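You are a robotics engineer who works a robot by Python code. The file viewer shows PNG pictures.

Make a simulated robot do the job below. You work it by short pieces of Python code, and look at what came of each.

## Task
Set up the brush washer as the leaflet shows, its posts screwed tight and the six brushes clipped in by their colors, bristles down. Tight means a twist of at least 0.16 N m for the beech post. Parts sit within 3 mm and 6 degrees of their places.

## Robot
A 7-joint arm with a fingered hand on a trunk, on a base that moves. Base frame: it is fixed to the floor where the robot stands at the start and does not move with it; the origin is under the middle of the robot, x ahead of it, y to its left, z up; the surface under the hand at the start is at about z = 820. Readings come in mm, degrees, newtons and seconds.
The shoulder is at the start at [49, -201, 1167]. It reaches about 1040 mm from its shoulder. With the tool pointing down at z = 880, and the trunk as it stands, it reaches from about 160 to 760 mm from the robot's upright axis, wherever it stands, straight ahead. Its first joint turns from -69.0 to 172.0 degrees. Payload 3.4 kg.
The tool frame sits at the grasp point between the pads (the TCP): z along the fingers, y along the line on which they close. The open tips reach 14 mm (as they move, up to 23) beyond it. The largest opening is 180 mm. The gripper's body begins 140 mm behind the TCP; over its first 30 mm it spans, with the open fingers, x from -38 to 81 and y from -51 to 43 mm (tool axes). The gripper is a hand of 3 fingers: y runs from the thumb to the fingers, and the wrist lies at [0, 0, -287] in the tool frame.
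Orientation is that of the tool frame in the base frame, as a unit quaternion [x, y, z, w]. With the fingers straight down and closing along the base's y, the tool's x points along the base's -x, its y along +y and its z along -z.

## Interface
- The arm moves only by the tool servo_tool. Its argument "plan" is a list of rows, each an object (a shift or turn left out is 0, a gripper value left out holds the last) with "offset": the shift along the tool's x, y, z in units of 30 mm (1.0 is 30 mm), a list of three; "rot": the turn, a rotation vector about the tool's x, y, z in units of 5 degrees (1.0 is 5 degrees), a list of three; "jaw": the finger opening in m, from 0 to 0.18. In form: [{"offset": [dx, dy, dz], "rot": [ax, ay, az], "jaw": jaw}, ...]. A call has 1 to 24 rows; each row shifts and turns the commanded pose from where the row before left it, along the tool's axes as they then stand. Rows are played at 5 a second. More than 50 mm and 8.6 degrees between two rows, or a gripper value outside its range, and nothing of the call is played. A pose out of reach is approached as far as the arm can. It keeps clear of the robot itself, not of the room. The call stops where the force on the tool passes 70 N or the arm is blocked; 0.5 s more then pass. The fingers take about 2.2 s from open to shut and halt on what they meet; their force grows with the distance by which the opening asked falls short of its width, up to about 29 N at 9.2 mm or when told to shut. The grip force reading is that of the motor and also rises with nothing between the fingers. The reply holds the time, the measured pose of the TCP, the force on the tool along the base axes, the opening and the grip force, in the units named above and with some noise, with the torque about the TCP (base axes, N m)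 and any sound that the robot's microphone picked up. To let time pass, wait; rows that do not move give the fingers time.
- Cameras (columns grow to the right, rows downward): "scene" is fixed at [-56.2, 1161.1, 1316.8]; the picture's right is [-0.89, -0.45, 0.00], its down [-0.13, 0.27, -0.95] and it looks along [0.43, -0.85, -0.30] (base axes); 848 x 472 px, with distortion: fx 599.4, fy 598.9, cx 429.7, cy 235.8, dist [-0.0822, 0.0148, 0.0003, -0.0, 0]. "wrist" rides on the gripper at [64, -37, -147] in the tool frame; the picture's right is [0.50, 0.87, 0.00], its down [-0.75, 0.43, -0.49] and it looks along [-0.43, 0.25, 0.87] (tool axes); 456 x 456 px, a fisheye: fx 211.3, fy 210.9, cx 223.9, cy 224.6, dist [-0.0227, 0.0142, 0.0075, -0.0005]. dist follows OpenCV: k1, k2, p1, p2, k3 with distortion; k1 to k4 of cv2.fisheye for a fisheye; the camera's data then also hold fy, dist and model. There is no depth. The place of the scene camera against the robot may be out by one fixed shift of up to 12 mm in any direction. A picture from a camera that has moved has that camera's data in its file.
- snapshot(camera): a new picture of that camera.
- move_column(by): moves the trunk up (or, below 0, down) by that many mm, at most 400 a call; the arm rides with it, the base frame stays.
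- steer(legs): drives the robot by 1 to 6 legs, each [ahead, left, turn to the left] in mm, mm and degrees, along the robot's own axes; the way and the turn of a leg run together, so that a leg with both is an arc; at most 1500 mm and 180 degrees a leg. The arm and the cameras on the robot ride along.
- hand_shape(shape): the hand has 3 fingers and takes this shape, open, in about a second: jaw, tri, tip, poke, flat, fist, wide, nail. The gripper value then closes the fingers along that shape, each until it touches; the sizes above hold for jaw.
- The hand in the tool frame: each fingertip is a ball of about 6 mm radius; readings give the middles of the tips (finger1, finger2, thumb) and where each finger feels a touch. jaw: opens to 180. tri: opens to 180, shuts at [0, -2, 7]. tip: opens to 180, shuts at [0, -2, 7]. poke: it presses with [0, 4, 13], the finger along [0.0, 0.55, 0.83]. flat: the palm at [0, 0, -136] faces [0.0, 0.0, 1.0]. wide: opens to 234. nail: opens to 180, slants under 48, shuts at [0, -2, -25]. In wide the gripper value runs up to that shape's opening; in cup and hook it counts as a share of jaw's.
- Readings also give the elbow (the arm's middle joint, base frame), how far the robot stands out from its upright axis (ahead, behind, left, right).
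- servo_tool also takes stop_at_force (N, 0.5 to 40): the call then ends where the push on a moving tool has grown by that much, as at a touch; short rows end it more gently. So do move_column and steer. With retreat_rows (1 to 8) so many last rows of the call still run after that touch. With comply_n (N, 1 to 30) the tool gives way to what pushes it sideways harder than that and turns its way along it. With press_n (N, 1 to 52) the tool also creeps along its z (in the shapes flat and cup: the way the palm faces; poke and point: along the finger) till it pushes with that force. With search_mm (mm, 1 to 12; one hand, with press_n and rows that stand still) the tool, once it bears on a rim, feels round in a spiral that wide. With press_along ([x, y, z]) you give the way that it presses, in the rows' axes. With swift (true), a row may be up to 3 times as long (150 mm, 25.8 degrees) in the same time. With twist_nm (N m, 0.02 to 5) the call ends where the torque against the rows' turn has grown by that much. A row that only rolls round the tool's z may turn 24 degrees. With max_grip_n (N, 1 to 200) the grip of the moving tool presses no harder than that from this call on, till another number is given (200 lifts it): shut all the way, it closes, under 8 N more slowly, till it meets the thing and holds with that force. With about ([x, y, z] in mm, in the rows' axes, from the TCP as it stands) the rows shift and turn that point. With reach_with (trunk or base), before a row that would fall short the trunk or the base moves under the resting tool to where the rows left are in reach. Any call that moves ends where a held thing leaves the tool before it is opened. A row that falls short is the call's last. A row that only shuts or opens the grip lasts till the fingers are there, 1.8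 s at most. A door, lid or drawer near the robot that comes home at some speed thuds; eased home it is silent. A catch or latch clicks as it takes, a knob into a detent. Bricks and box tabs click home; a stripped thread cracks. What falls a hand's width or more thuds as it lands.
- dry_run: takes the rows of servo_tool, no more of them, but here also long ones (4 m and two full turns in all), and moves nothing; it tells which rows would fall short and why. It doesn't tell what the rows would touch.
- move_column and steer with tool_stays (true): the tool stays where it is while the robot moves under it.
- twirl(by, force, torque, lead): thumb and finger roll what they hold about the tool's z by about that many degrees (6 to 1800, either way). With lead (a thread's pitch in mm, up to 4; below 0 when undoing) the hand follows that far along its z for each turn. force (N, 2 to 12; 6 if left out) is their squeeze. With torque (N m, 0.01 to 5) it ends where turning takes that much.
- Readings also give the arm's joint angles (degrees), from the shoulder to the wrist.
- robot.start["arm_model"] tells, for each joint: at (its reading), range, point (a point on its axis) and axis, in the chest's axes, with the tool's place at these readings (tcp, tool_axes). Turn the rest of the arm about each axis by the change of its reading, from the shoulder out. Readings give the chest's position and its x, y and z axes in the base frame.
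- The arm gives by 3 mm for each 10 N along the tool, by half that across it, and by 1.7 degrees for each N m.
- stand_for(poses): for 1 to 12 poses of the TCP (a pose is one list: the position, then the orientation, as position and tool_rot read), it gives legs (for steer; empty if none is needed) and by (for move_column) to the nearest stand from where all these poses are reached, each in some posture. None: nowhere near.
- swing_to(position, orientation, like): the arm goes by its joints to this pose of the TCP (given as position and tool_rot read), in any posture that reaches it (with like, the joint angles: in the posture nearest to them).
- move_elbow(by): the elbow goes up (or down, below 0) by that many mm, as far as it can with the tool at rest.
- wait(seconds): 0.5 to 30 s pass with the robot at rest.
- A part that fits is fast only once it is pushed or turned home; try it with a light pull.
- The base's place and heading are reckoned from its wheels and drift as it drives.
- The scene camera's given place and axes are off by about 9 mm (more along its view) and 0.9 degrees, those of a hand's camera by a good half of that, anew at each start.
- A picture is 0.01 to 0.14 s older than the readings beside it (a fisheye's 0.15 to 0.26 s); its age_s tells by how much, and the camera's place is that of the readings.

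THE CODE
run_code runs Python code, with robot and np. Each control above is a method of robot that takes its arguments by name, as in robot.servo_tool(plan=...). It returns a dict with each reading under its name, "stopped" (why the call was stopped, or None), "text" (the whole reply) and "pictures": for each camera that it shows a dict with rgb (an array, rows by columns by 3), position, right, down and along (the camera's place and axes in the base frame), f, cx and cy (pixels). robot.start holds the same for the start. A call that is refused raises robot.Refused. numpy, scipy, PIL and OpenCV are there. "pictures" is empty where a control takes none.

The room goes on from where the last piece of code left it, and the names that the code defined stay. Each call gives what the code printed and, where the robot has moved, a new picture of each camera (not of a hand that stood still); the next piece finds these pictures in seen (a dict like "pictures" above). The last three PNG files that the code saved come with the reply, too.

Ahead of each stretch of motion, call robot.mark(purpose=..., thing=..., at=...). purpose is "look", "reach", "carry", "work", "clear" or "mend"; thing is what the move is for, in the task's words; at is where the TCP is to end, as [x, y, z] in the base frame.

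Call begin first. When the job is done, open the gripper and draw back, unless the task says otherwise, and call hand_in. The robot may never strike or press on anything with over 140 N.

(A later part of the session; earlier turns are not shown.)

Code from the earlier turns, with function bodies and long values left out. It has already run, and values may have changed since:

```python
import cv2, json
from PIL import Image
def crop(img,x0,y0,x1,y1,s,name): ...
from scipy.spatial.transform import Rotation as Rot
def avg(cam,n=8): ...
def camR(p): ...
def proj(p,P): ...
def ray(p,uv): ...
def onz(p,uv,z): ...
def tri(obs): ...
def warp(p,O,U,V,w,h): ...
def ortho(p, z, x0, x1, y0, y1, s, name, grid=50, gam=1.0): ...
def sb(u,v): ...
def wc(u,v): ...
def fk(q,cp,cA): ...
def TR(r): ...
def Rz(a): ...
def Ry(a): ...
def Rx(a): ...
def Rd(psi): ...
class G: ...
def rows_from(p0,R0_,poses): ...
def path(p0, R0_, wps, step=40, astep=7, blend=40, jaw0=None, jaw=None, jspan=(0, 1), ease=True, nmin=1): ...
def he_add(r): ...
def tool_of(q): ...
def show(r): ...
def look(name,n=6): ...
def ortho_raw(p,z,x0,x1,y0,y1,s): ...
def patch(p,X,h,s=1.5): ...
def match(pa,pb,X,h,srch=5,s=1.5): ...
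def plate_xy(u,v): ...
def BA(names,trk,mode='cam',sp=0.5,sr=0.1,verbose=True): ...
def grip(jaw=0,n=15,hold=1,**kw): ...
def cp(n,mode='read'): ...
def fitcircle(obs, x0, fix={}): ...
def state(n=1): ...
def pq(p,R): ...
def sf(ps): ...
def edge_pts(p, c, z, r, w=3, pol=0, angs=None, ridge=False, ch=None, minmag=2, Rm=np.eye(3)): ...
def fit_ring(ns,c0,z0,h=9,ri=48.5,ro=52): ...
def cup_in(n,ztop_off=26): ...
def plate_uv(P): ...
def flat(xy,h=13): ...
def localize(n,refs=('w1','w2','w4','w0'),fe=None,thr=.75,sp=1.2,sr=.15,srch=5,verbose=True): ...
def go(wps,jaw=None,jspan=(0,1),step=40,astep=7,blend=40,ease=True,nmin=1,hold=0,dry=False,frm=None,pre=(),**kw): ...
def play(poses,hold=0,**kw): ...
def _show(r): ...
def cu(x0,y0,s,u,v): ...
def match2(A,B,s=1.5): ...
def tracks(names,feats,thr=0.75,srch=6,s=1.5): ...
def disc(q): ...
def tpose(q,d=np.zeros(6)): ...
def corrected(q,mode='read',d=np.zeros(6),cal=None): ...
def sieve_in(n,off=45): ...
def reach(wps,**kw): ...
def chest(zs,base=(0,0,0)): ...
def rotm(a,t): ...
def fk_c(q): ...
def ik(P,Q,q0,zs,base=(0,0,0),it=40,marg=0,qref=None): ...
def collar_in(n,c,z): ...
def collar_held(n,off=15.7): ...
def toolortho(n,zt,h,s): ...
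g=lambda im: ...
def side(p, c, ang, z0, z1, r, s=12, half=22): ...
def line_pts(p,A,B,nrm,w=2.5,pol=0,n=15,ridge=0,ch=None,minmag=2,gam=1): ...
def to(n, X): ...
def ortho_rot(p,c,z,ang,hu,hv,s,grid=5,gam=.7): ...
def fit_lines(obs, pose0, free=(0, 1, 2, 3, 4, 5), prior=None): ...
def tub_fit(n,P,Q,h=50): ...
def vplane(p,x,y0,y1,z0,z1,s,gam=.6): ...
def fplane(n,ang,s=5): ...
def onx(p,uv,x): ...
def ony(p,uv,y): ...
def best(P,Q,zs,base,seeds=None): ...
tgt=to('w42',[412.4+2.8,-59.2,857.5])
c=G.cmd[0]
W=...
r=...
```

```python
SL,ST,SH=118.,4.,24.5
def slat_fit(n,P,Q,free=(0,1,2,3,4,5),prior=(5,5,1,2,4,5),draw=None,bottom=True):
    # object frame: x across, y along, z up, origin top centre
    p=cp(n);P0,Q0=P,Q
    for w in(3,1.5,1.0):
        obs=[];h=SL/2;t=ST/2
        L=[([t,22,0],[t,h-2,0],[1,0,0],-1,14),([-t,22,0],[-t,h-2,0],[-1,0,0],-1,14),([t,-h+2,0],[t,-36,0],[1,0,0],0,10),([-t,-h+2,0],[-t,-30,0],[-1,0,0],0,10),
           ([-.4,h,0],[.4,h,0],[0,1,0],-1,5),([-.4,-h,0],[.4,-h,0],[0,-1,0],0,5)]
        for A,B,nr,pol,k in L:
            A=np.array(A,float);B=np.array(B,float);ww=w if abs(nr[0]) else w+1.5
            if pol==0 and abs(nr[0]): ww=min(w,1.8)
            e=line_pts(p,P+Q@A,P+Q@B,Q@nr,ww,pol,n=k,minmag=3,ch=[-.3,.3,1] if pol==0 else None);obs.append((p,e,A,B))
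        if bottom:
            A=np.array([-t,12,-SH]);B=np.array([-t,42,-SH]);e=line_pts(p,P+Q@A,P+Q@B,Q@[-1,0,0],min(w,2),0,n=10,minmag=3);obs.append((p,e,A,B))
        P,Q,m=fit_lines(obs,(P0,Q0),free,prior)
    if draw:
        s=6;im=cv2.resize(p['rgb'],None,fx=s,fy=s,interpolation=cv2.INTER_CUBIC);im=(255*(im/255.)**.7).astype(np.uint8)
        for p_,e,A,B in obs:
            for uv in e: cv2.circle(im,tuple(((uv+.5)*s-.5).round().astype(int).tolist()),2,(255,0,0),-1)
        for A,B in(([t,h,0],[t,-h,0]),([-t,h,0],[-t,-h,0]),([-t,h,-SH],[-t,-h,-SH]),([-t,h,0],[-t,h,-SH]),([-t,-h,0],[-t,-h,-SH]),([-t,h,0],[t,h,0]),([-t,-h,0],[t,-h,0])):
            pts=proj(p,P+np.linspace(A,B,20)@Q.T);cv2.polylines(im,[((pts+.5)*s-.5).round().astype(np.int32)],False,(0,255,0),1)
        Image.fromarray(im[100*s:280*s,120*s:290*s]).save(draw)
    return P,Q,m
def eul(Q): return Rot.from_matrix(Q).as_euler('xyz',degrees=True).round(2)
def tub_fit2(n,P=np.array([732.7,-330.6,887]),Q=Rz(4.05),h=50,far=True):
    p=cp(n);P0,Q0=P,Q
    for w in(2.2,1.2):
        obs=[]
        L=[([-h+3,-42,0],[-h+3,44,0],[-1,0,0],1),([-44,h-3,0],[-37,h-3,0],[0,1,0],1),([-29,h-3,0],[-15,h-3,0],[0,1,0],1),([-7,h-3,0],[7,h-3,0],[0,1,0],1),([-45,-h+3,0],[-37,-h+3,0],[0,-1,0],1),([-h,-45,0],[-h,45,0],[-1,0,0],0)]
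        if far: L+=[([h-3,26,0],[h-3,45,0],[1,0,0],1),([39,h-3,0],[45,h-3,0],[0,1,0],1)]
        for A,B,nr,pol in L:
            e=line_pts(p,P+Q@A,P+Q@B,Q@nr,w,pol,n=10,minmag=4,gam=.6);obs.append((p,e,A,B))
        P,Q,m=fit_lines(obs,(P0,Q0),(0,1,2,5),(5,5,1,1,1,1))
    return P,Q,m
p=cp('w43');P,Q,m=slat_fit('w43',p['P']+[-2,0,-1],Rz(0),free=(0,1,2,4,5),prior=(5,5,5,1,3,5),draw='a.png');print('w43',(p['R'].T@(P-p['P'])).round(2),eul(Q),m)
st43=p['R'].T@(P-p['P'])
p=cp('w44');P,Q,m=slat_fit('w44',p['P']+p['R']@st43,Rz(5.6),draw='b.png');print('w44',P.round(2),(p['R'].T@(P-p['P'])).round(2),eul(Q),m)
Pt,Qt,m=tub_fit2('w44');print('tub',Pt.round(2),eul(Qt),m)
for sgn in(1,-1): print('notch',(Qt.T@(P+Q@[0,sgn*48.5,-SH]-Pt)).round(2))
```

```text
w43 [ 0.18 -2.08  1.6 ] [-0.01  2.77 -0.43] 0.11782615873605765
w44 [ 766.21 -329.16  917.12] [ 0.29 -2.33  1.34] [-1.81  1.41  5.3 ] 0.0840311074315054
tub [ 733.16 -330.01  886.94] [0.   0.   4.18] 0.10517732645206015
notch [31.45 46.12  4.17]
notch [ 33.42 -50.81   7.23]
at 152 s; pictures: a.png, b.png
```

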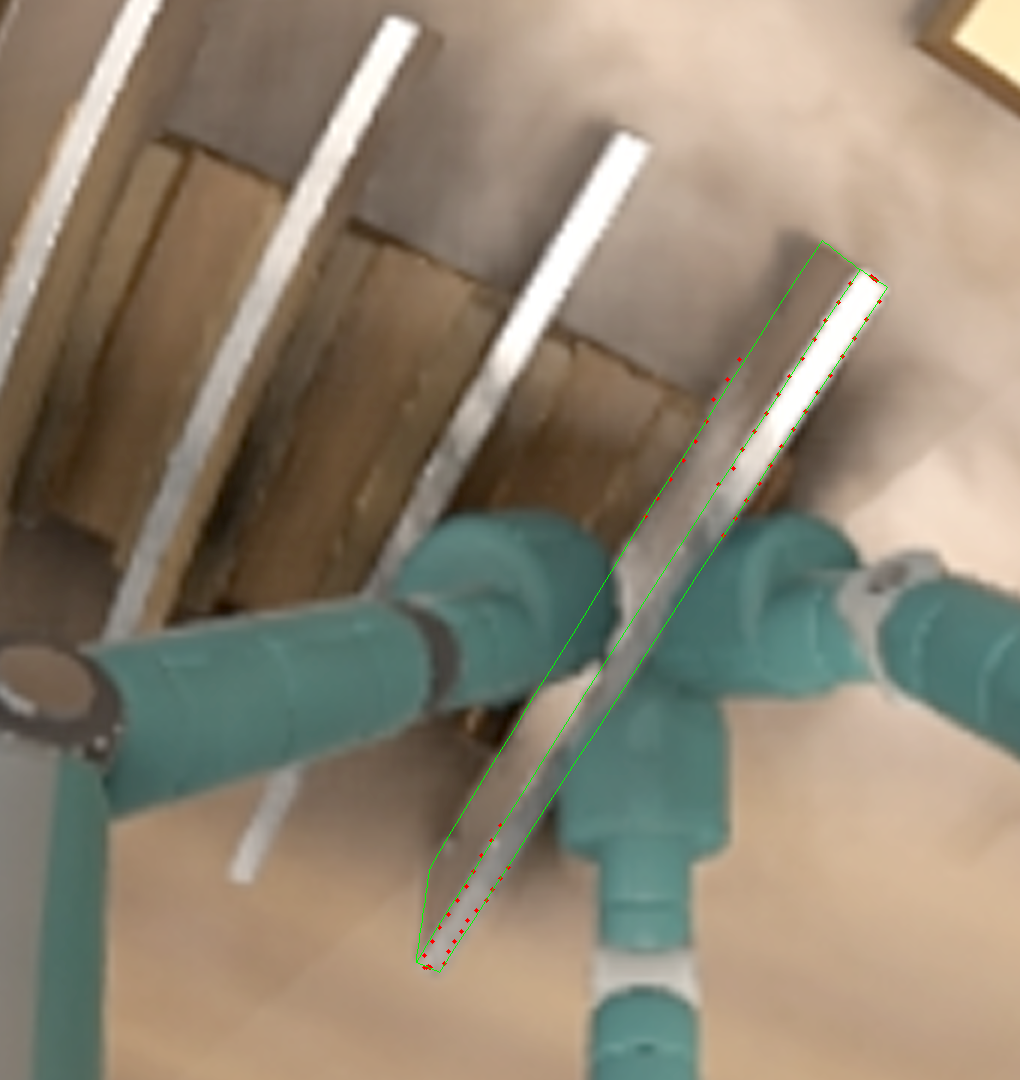

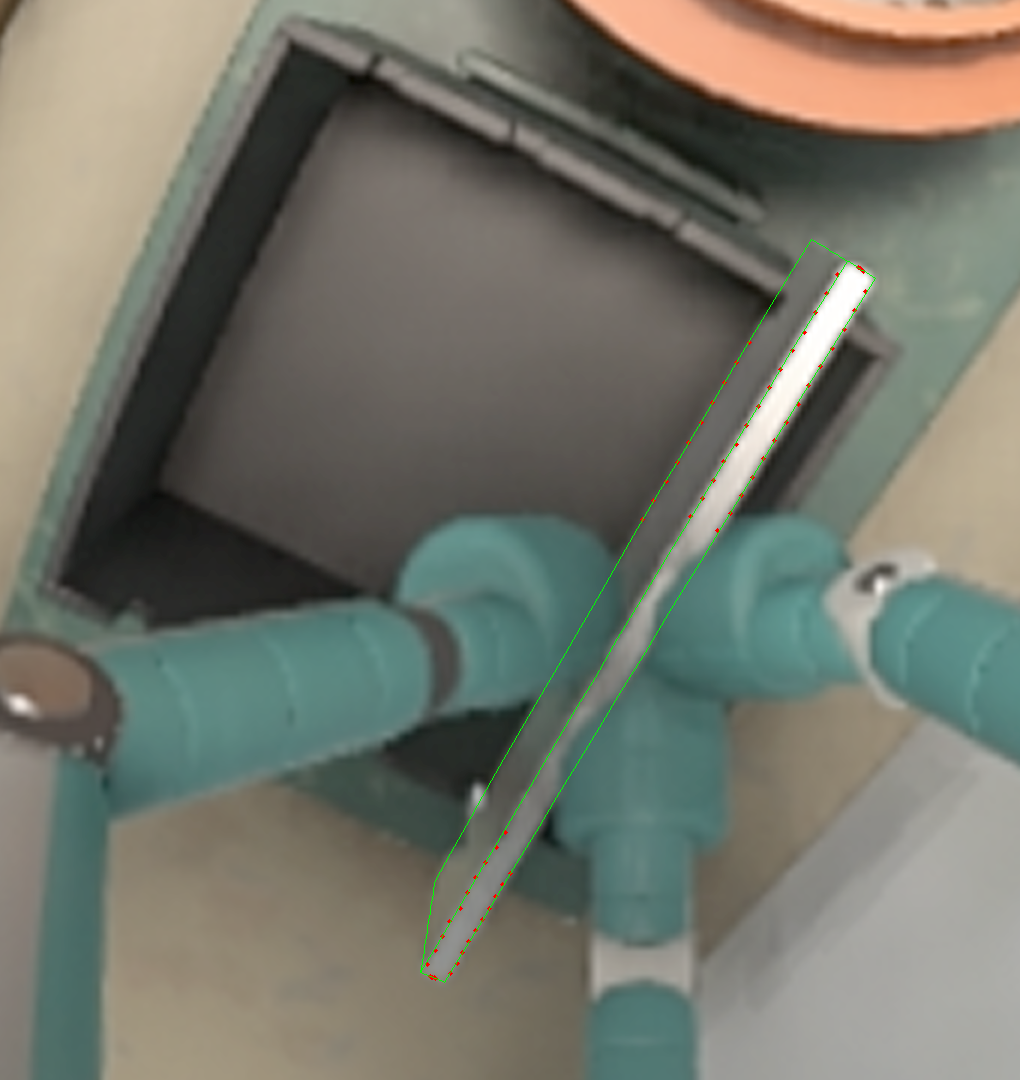

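```python
def delta_cmd(P,Q,P2,Q2):
    # commanded tool pose that takes the held thing from (P,Q) to (P2,Q2); n-frame offsets cancel
    D=Q2@Q.T;pm=G.pm
    return G.cmd[0]+(P2+D@(pm-P)-pm),D@G.cmd[1]
def slat_meas(n,u,far=True,draw='a.png',yaw=None):
    p=cp(n);G.pm=p['P']
    Qg=p['R']@G.sQ;P,Q,m=slat_fit(n,p['P']+p['R']@G.sP,Qg,draw=draw,prior=(4,4,.7,2,3,4))
    G.sP=p['R'].T@(P-p['P']);G.sQ=p['R'].T@Q
    Pt,Qt,m2=tub_fit2(n,far=far)
    print(n,'in hand',G.sP.round(2),'rel tub',eul(Qt.T@Q),'tub',Pt.round(1),eul(Qt)[2],'res',round(m,2),round(m2,2))
    print('   notch errors',[((Qt.T@(P+Q@[0,sg*48.5,-SH]-Pt))-[u,sg*48.5,0]).round(2) for sg in(1,-1)])
    return P,Q,Pt,Qt
G.sP=p['R'].T@(P-p['P']);G.sQ=p['R'].T@Q
P,Q,Pt,Qt=slat_meas('w44',33)
t,Rt=delta_cmd(P,Q,Pt+Qt@[33,0,SH+2],Qt)
print(t,G.cmd[0])
r=go([(t,Rt)],step=2.5,astep=1.2,ease=False,hold=1)
look('w45');localize('w45');P,Q,Pt,Qt=slat_meas('w45',33)
```

```text
w44 in hand [ 0.29 -2.32  1.35] rel tub [-1.86  1.43  1.11] tub [ 733.2 -330.   886.9] 4.18 res 0.04 0.11
   notch errors [array([-1.54, -2.41,  4.12]), array([ 0.41, -2.34,  7.27])]
[ 766.82096318 -327.03383905  916.37231542] [ 767.  -328.5  920. ]
t 152.9 p [ 767.4 -328.8  916.5] z [ 0.019  0.026 -0.999] y [0.999 0.051 0.02 ] F [0.4, -0.7, 0.5] T [-0.01, 0.01, 0.0] open 3.0 gf 7.8 stop None
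   q [77.6, 22.6, -85.4, 52.0, 81.4, -80.6, 26.5] tips [[4.5, 3.1, 7.2], [-4.3, 3.2, 7.0], [-0.2, -8.9, 8.0]] {'touch': [[3.1, 0.0, 7.7], [-1.9, 0.7, 7.1], [-0.1, -5.0, 8.0]]}
   err [ 0.6 -1.8  0.1] [-0.48  0.19  0.04]
w45 [ 768.8 -328.5  916.1]
loc w45 9 D [ 1.3   0.09  1.33 -0.07  0.    0.17] med 0.21
w45 in hand [ 0.21 -2.6   1.38] rel tub [ 0.16 -0.04 -0.34] tub [ 733.5 -330.7  887.3] 4.0 res 0.04 0.07
   notch errors [array([ 0.3 , -0.04,  4.37]), array([-0.27, -0.04,  4.1 ])]
at 153 s; pictures: scene, wrist, a.png
```

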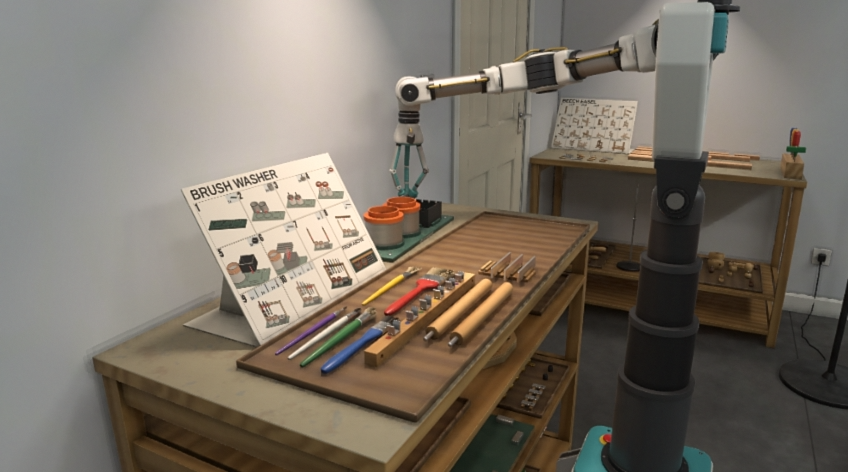

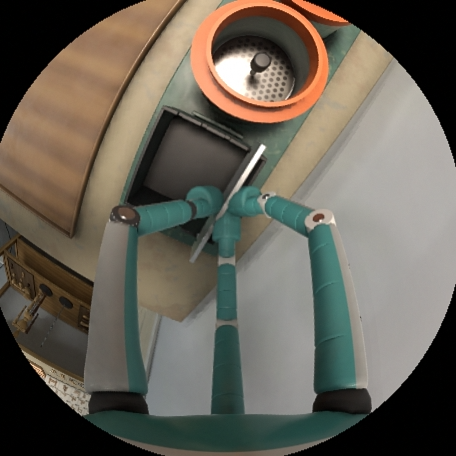

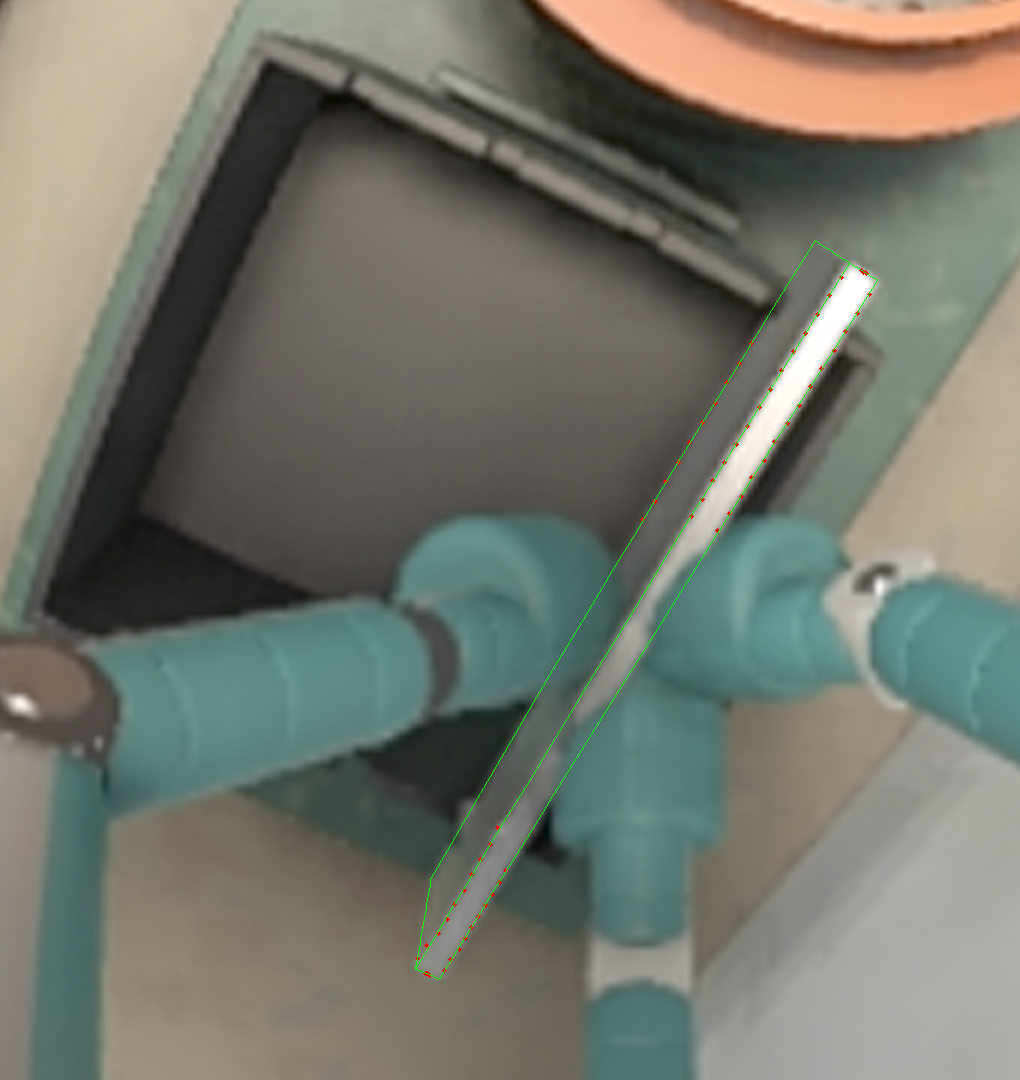

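```python
t,Rt=delta_cmd(P,Q,Pt+Qt@[33,0,SH-15],Qt)
r=go([(t,Rt)],step=3,ease=False,stop_at_force=3)
look('w46');localize('w46');P,Q,Pt,Qt=slat_meas('w46',33)
```

```text
t 154.9 p [ 766.8 -327.8  902.2] z [ 0.019  0.026 -0.999] y [0.999 0.051 0.02 ] F [1.3, -0.9, 0.8] T [-0.02, 0.01, -0.01] open 3.9 gf 7.9 stop stopped in row 7: the force on the tool changed by as much as was asked; the commanded pose now lies on the row's line, as far along as the tool got
   q [76.5, 21.7, -85.2, 50.2, 80.8, -79.6, 25.6] tips [[4.8, 2.3, 7.1], [-3.5, 2.2, 5.6], [-0.2, -8.9, 8.0]] {'touch': [[3.4, -0.2, 6.7], [-1.8, 0.8, 5.5], [0.2, -5.6, 6.6]]}
   err [-0.  -0.9 -0. ] [-0.34  0.17 -0.25]
w46 [ 768.9 -327.2  901.9]
loc w46 8 D [ 1.21  0.26  0.12  0.01 -0.06  0.14] med 0.19
w46 in hand [ 0.77 -2.99  0.77] rel tub [-4.65 -1.15 -0.46] tub [ 733.3 -330.3  887.1] 4.26 res 0.11 0.11
   notch errors [array([  0.41,  -0.92, -14.23]), array([-0.51, -0.6 , -6.38])]
at 155 s; pictures: scene, wrist, a.png
```

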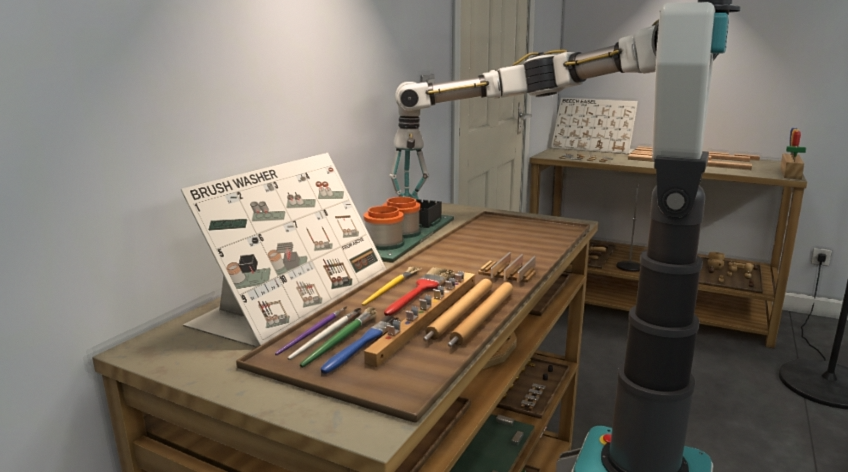

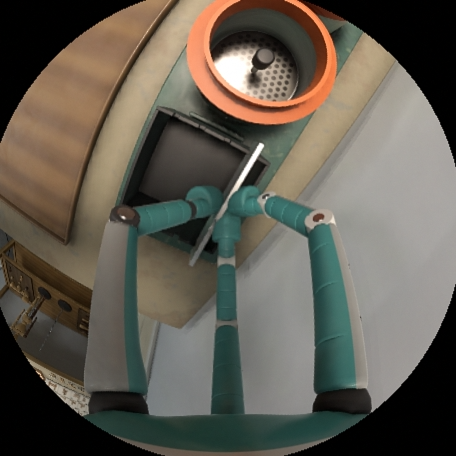

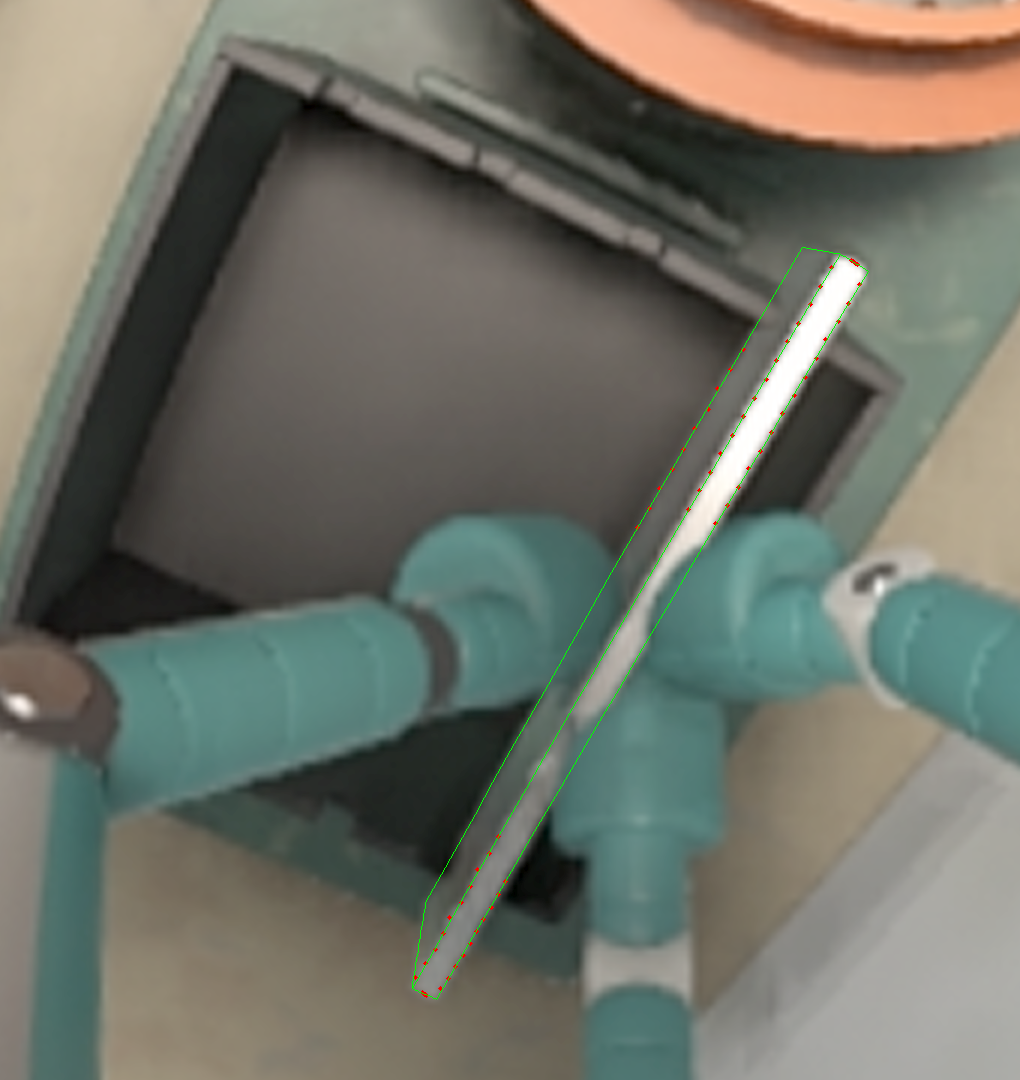

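```python
c,Rc=G.cmd
r=go([(c+[.7,.2,0],Rz(.7)@Rc),(c+[.9,.3,-5],Rz(.7)@Rc)],step=1.2,blend=0,ease=False,stop_at_force=3)
look('w47');localize('w47');P,Q,Pt,Qt=slat_meas('w47',33)
```

```text
t 156.4 p [ 768.  -328.2  901.5] z [ 0.02   0.028 -0.999] y [0.998 0.066 0.022] F [-0.3, -0.3, -0.6] T [-0.01, -0.01, 0.02] open 3.8 gf 8.4 stop stopped in row 5: the force on the tool changed by as much as was asked; the commanded pose now lies on the row's line, as far along as the tool got
   q [76.4, 21.3, -85.1, 49.3, 80.9, -79.7, 24.0] tips [[3.8, 2.2, 7.7], [-3.5, 2.2, 5.6], [-0.2, -8.9, 8.0]] {'touch': [[2.9, 0.3, 7.2], [-2.8, 0.2, 5.7], [0.0, -6.3, 6.2]]}
   err [ 0.5 -1.5 -0. ] [-0.27  0.07 -0.05]
w47 [ 770.2 -328.   901.2]
loc w47 7 D [ 0.99  0.95  0.39 -0.03 -0.02  0.08] med 0.15
w47 in hand [ 0.77 -3.24  0.59] rel tub [-4.45 -0.78 -0.69] tub [ 733.7 -330.3  886.5] 4.18 res 0.1 0.07
   notch errors [array([  0.83,  -0.77, -13.74]), array([-0.44, -0.47, -6.21])]
at 156 s; pictures: scene, wrist, a.png
```

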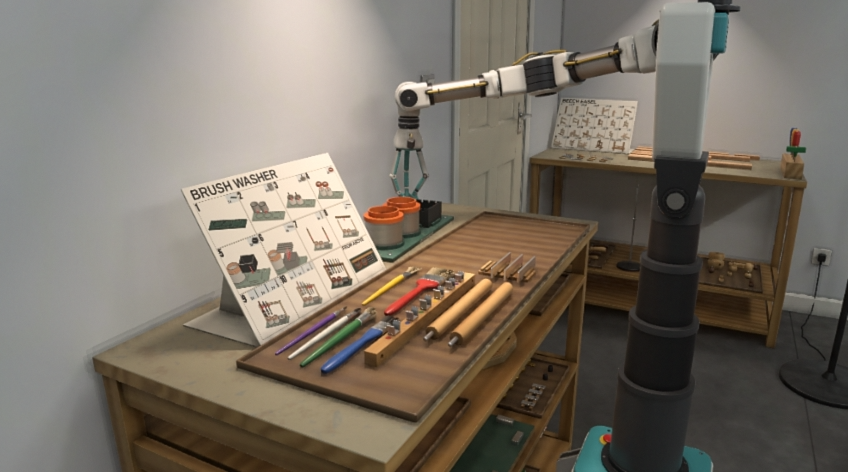

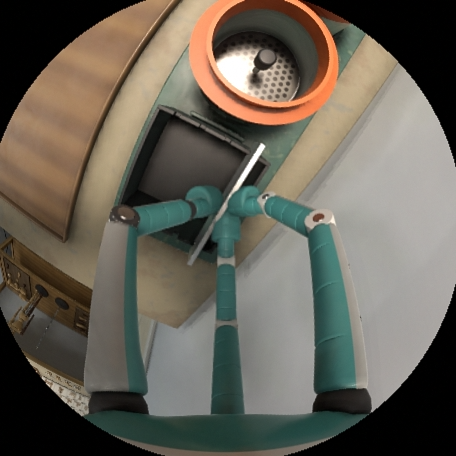

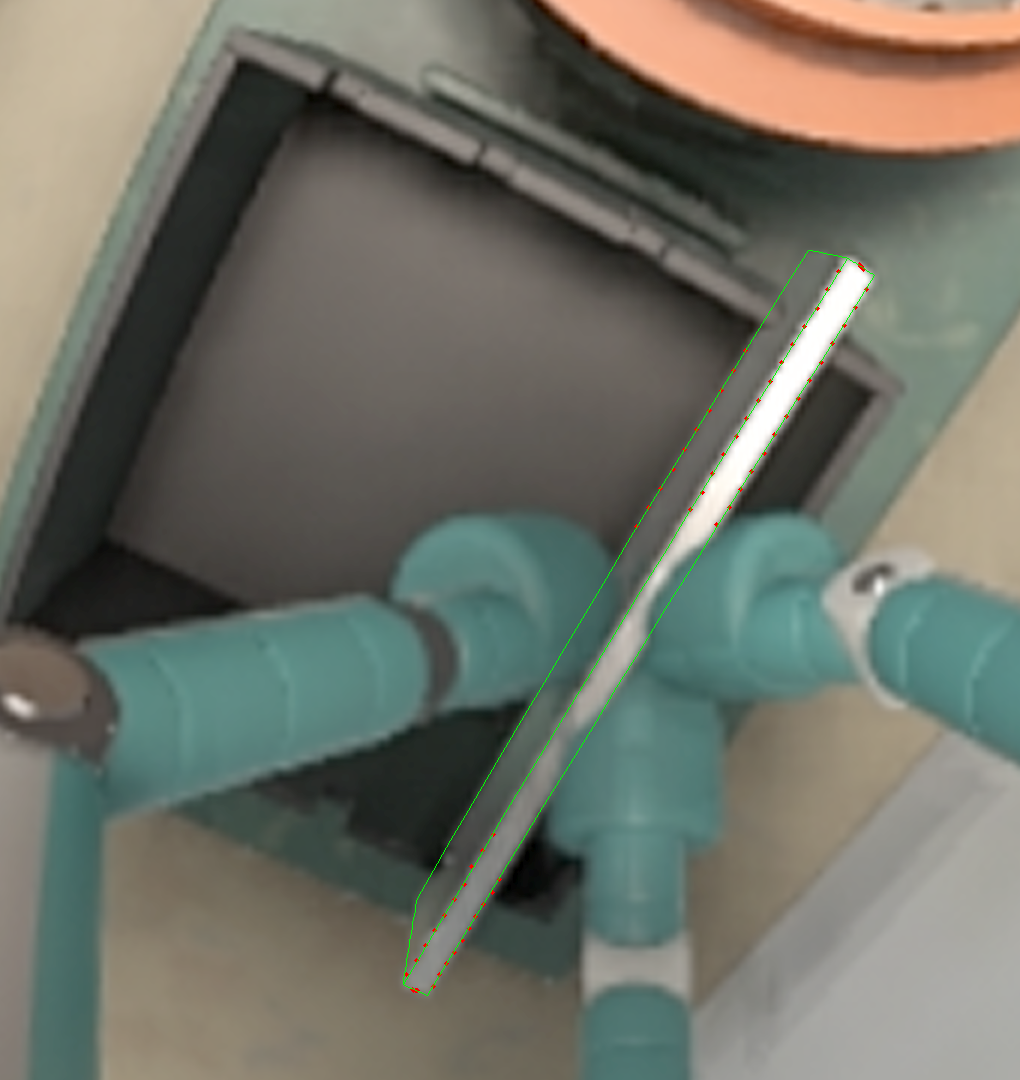

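```python
c,Rc=G.cmd
poses=[(c+np.array([.4,.18,0])*k,Rc,None) for k in range(1,5)]
r=play(poses,hold=3,press_n=2)
look('w48');localize('w48');P,Q,Pt,Qt=slat_meas('w48',33)
```

```text
t 158.1 p [ 768.9 -329.   898.8] z [ 0.02   0.028 -0.999] y [0.997 0.069 0.022] F [-1.0, -0.8, 1.8] T [-0.02, 0.01, 0.0] open 3.3 gf 7.9 stop None
   q [76.2, 20.8, -85.1, 48.4, 80.8, -79.4, 23.7] tips [[3.8, 2.2, 7.7], [-5.2, 1.8, 7.1], [0.2, -9.8, 6.7]] {'mean force': [-1.15, -1.3, 1.19], 'touch': [[1.8, -0.2, 6.8], [-3.3, 0.3, 7.1], [0.1, -6.3, 7.9]]}
   err [0. 0. 0.] [0. 0. 0.]
w48 [ 770.2 -327.7  898.6]
loc w48 5 D [ 1.21  1.49 -0.13  0.01 -0.03  0.08] med 0.17
w48 in hand [ 0.01 -3.53  0.63] rel tub [-0.47 -0.44 -0.13] tub [ 733.4 -330.1  886.8] 4.11 res 0.09 0.07
   notch errors [array([  0.81,   0.33, -13.95]), array([  0.59,   0.33, -13.16])]
at 158 s; pictures: scene, wrist, a.png
```

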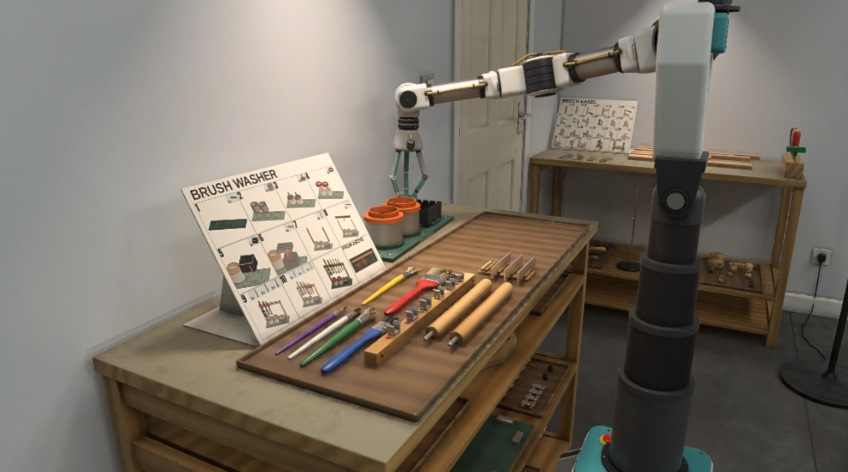

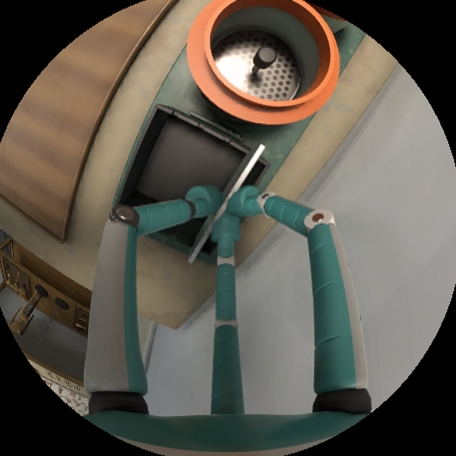

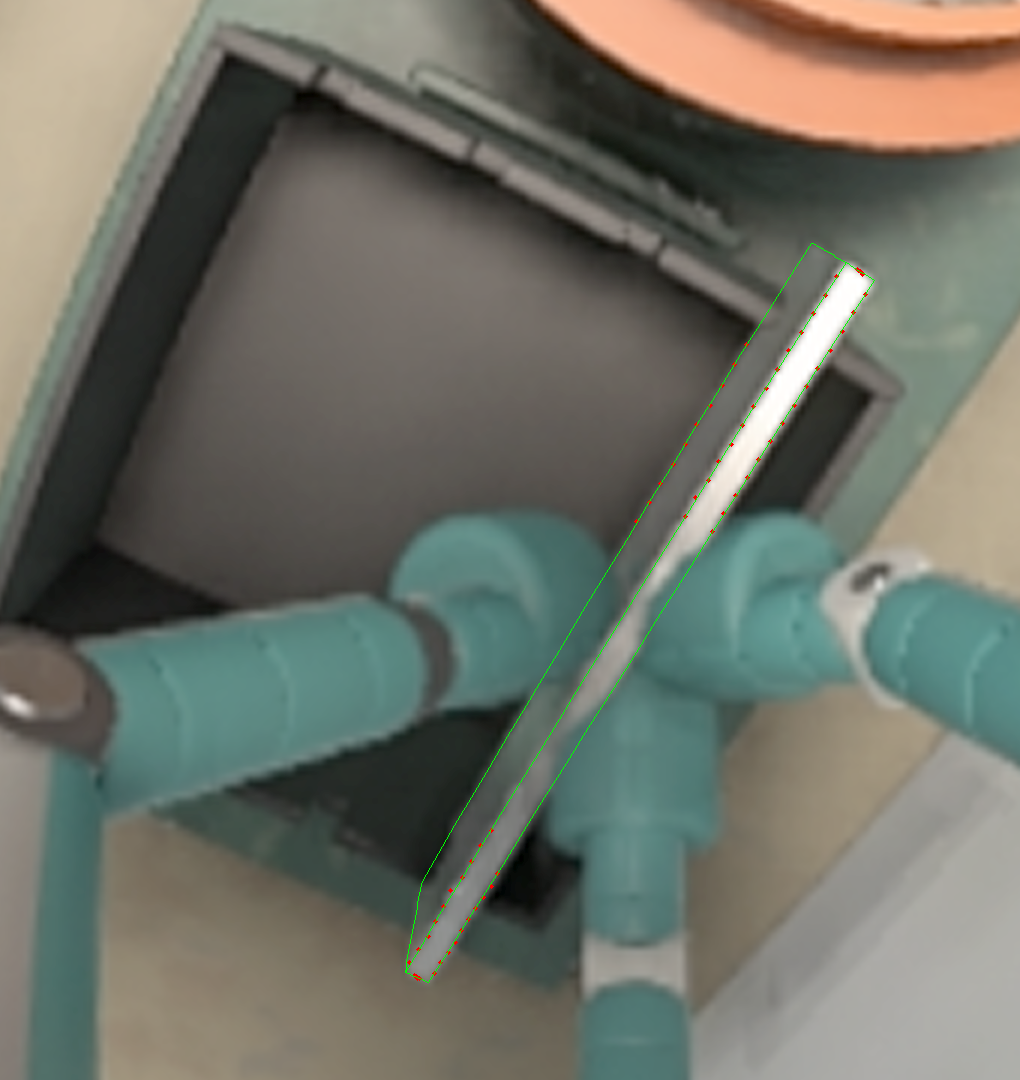

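```python
def fetch_slat(x,name,u,n):
    c,Rc=G.cmd
    robot.mark(purpose='clear',thing='slat',at=[c[0],c[1],925])
    r=grip(16,8,hold=0)
    W=[(c+[-2,0,28],Rd(-86)),([650,-320,945],Rd(-86)),([x+12,-72,905],Rd(-90)),([x+.3,-58.5,876],Rd(-90.2))]
    if not reach(W+[([x,-58.5,859],None)]): return
    robot.mark(purpose='reach',thing=name,at=[x,-59,860])
    r=go(W,jaw=20,jspan=(.1,.5),blend=22,step=38)
    look(n,4);p=cp(n)
    P,Q,m=slat_fit(n,np.array([x-2,-59,858.2]),Rz(0),free=(0,1,2,5),prior=(5,5,2,1,3,2),draw='a.png',bottom=False)
    print('slat',P.round(1),eul(Q),round(m,2),'tool',p['P'].round(1))
    return P,Q
P,Q=fetch_slat(382.3,'second slat',11,'w49')
```

```text
t 159.8 p [ 769.3 -326.8  896.7] z [ 0.02   0.028 -0.999] y [0.997 0.069 0.022] F [-1.1, 0.9, 1.3] T [-0.02, -0.03, -0.03] open 16.2 gf 0.1 stop None
   q [76.1, 20.8, -85.1, 48.4, 80.8, -79.3, 23.7] tips [[13.8, 7.9, 7.5], [-13.5, 8.1, 7.1], [-0.7, -14.4, 7.5]] {'mean force': [-0.74, -0.3, 1.47], 'touch': [None, [-16.7, 12.5, 10.4], None]}
t 164.4 p [384.6 -56.8 872.3] z [ 0.006  0.003 -1.   ] y [ 1.    -0.003  0.006] F [0.1, 0.3, 0.0] T [0.02, 0.01, 0.02] open 17.4 gf 0.0 stop None
   q [63.1, 22.8, -95.4, 125.0, 60.0, -91.7, 103.1] tips [[14.0, 7.8, 7.2], [-13.5, 8.1, 7.1], [0.3, -15.6, 7.9]] {}
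   err [ 2.   1.7 -3.7] [ 0.16 -0.32  0.04]
w49 [385.9 -54.7 873.4]
slat [380.  -58.5 856.9] [ 0.    0.   -0.28] 0.11 tool [384.8 -55.8 872.7]
at 164 s; pictures: scene, wrist, a.png
```

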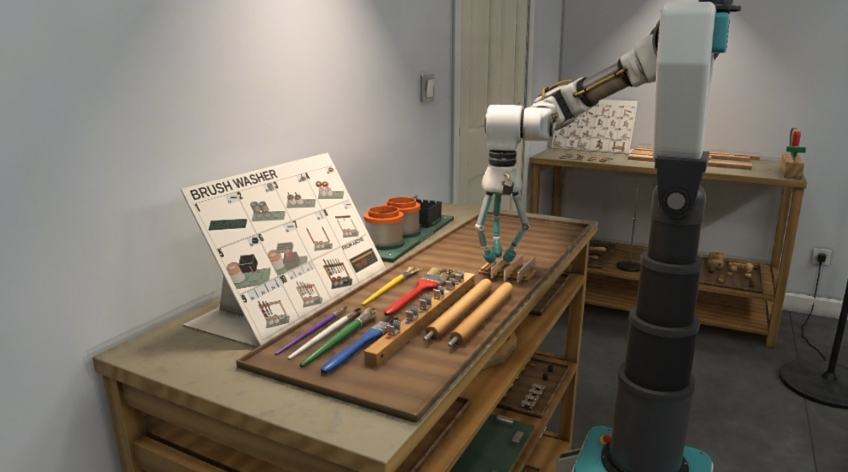

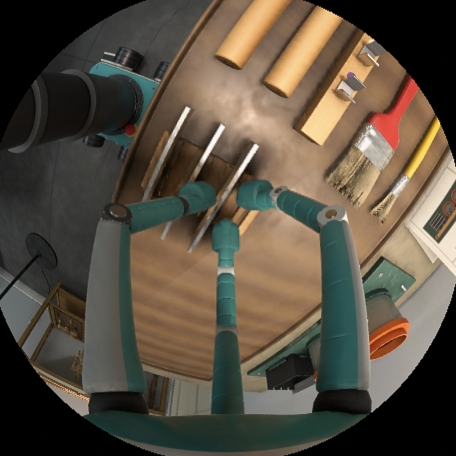

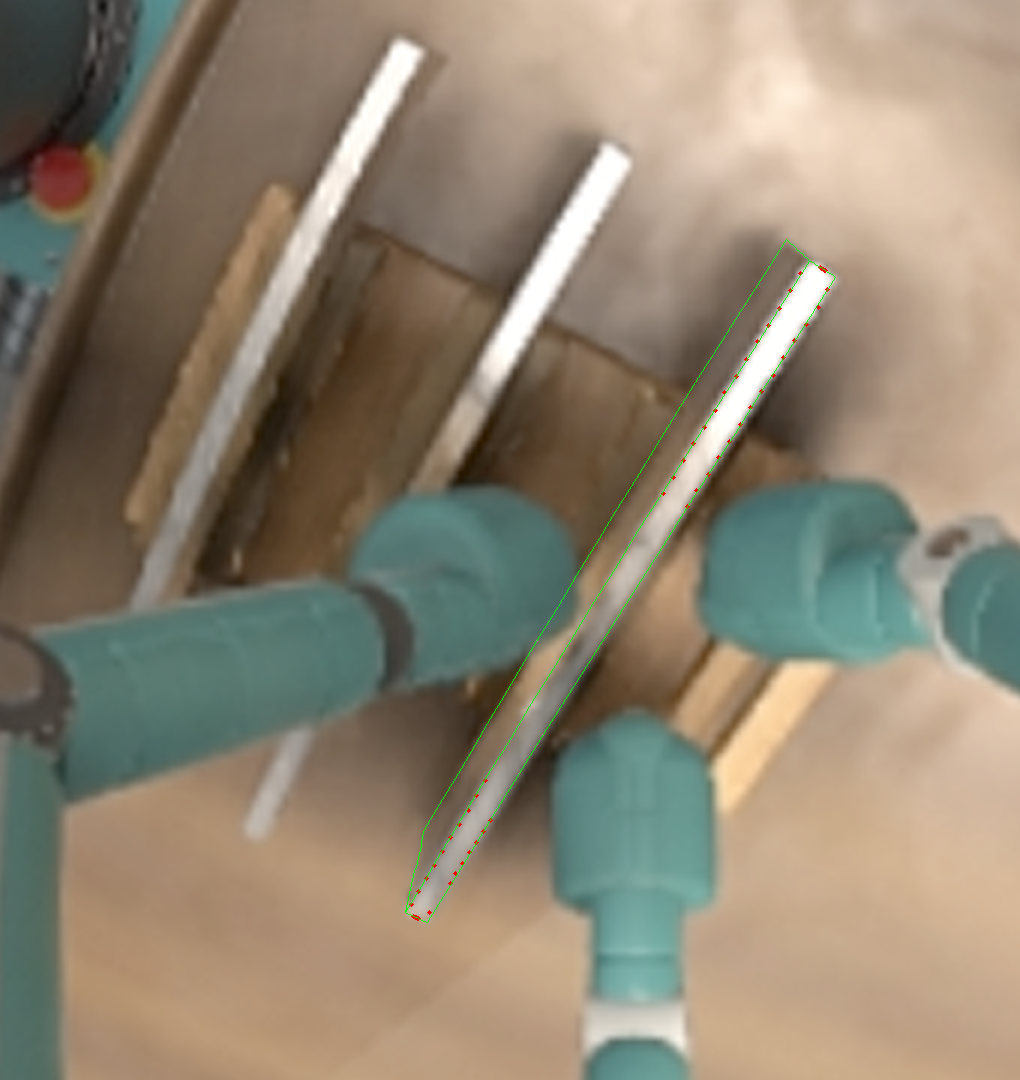

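```python
def take_slat(P,Q,n,name,u,n2,n3):
    tgt=to(n,P+[2.4,0,1.6])
    r=go([(tgt,Rd(-90+eul(Q)[2]))],step=7,stop_at_force=5)
    if r['stopped']: return
    r=grip(0,8)
    if not(2<r['opening']<6 and r.get('touch') and r['touch'][2]): print('bad grip');return
    look(n2,4);p=cp(n2)
    P,Q,m=slat_fit(n2,p['P']+[-2.2,0,-1.5],Rz(0),free=(0,1,2,5),prior=(5,5,3,1,3,5),bottom=False);G.sP=p['R'].T@(P-p['P']);G.sQ=p['R'].T@Q;print('in hand',G.sP.round(2),eul(Q))
    c=G.cmd[0];T=np.array([733.3,-330.3,0])+Rz(4.1)@[u+1.3,0,0]
    W=[([c[0],c[1],895],Rd(-90)),([600,-320,945],Rd(-86)),([T[0]-20,T[1]-6,940],Rd(-86)),([T[0],T[1]+1,930],Rd(-86)),([T[0],T[1]+1,920.5],Rd(-86))]
    if not reach(W+[([T[0],T[1],896],None)]): return
    robot.mark(purpose='carry',thing=name,at=[T[0],T[1],899])
    r=go(W,step=36,blend=22,hold=1)
    look(n3);localize(n3);return slat_meas(n3,u,far=False)
P,Q,Pt,Qt=take_slat(P,Q,'w49','second slat',11,'w50','w51')
ortho(cp('w51'),897.8,670,800,-400,-260,8,'b.png',grid=10,gam=.7)
```

```text
t 165.6 p [381.2 -59.3 859.8] z [ 0.006  0.003 -1.   ] y [ 1.    -0.003  0.006] F [0.1, -0.1, -0.1] T [-0.03, 0.02, -0.03] open 17.4 gf 0.0 stop None
   q [61.9, 23.2, -96.5, 124.6, 58.2, -90.9, 102.8] tips [[14.0, 7.8, 7.2], [-13.5, 8.1, 7.1], [0.3, -15.6, 7.9]] {}
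   err [ 1.   1.9 -1.9] [ 0.16 -0.32  0.12]
t 167.1 p [381.1 -59.2 859.5] z [ 0.006  0.003 -1.   ] y [ 1.    -0.003  0.006] F [-0.4, 0.3, 0.2] T [-0.03, 0.03, 0.0] open 0.7 gf 7.5 stop None
   q [61.8, 23.2, -96.5, 124.5, 58.1, -90.8, 102.8] tips [[5.0, 4.0, 7.2], [-4.5, 3.7, 6.8], [-0.3, -8.4, 7.7]] {'mean force': [-0.15, -0.03, 0.27], 'touch': [[2.5, 1.7, 6.6], [-2.0, 2.0, 7.4], [0.0, -3.9, 7.3]]}
bad grip
Traceback (most recent call last):
  File "code79", line 16, in <module>
    P,Q,Pt,Qt=take_slat(P,Q,'w49','second slat',11,'w50','w51')
    ^^^^^^^^^
TypeError: cannot unpack non-iterable NoneType object
at 167 s; pictures: scene, wrist
```

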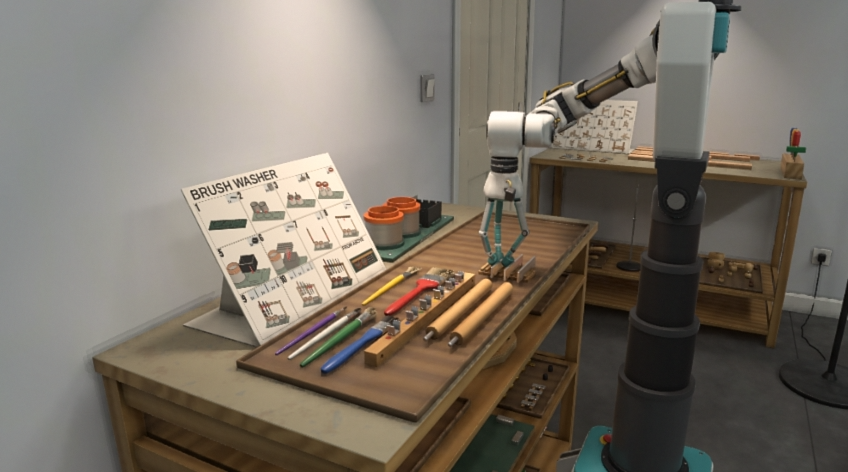

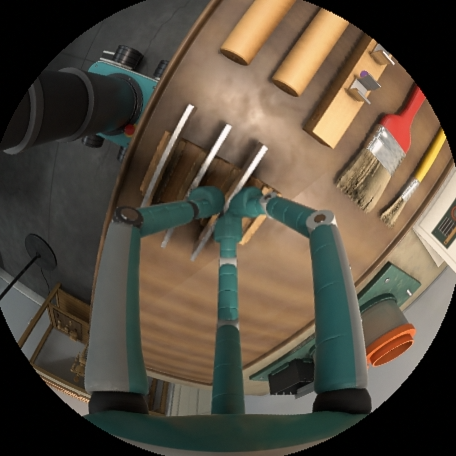

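```python
def carry_slat(name,u,n2,n3):
    look(n2,4);p=cp(n2)
    P,Q,m=slat_fit(n2,p['P']+[-2.2,0,-1.5],Rz(0),free=(0,1,2,5),prior=(5,5,3,1,3,5),bottom=False);G.sP=p['R'].T@(P-p['P']);G.sQ=p['R'].T@Q;print('in hand',G.sP.round(2),eul(Q))
    if G.sP[2]>4: return
    c=G.cmd[0];T=np.array([733.3,-330.3,0])+Rz(4.1)@[u+1.3,0,0]
    W=[([c[0],c[1],895],Rd(-90)),([600,-320,945],Rd(-86)),([T[0]-20,T[1]-6,940],Rd(-86)),([T[0],T[1],930],Rd(-86)),([T[0],T[1],922],Rd(-86))]
    if not reach(W+[([T[0],T[1],896],None)]): return
    robot.mark(purpose='carry',thing=name,at=[T[0],T[1],899])
    r=go(W,step=36,blend=22,hold=1)
    look(n3);localize(n3);return slat_meas(n3,u,far=False)
def take_slat(P,Q,n,name,u,n2,n3):
    tgt=to(n,P+[2.4,0,1.6])
    r=go([(tgt,Rd(-90+eul(Q)[2]))],step=7,stop_at_force=5)
    if r['stopped']: return
    r=grip(0,8);t=r['fingertips']
    if (t[0][1]+t[1][1])/2-t[2][1]<10: print('bad grip');return
    return carry_slat(name,u,n2,n3)
P,Q,Pt,Qt=carry_slat('second slat',11,'w50','w51')
ortho(cp('w51'),897.8,670,800,-400,-260,8,'b.png',grid=10,gam=.7)
```

```text
w50 [382.  -58.  859.9]
in hand [ 0.04 -1.66  3.22] [ 0.    0.   -0.56]
t 171.7 p [ 746.7 -328.4  920.6] z [ 0.004  0.002 -1.   ] y [0.997 0.071 0.004] F [0.4, 0.0, -0.7] T [0.01, -0.01, 0.0] open 1.8 gf 8.2 stop None
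   q [76.9, 26.2, -83.7, 60.8, 78.8, -84.1, 30.4] tips [[4.7, 4.0, 7.2], [-4.5, 3.7, 6.8], [-0.1, -7.6, 6.9]] {'touch': [[3.6, 1.7, 6.3], [-1.5, 2.7, 6.7], [-0.4, -3.7, 7.5]]}
   err [ 1.1  1.  -1.4] [ 0.09 -0.24  0.05]
w51 [ 746.7 -327.3  919.5]
loc w51 8 D [ 1.72  0.03  0.64 -0.02 -0.07  0.09] med 0.14
w51 in hand [ 0.27 -1.53  3.12] rel tub [-0.37 -3.16 -0.12] tub [ 733.4 -330.6  887. ] 4.22 res 0.11 0.1
   notch errors [array([3.72, 1.78, 5.67]), array([3.47, 1.79, 6.3 ])]
at 172 s; pictures: scene, wrist, a.png, b.png
```

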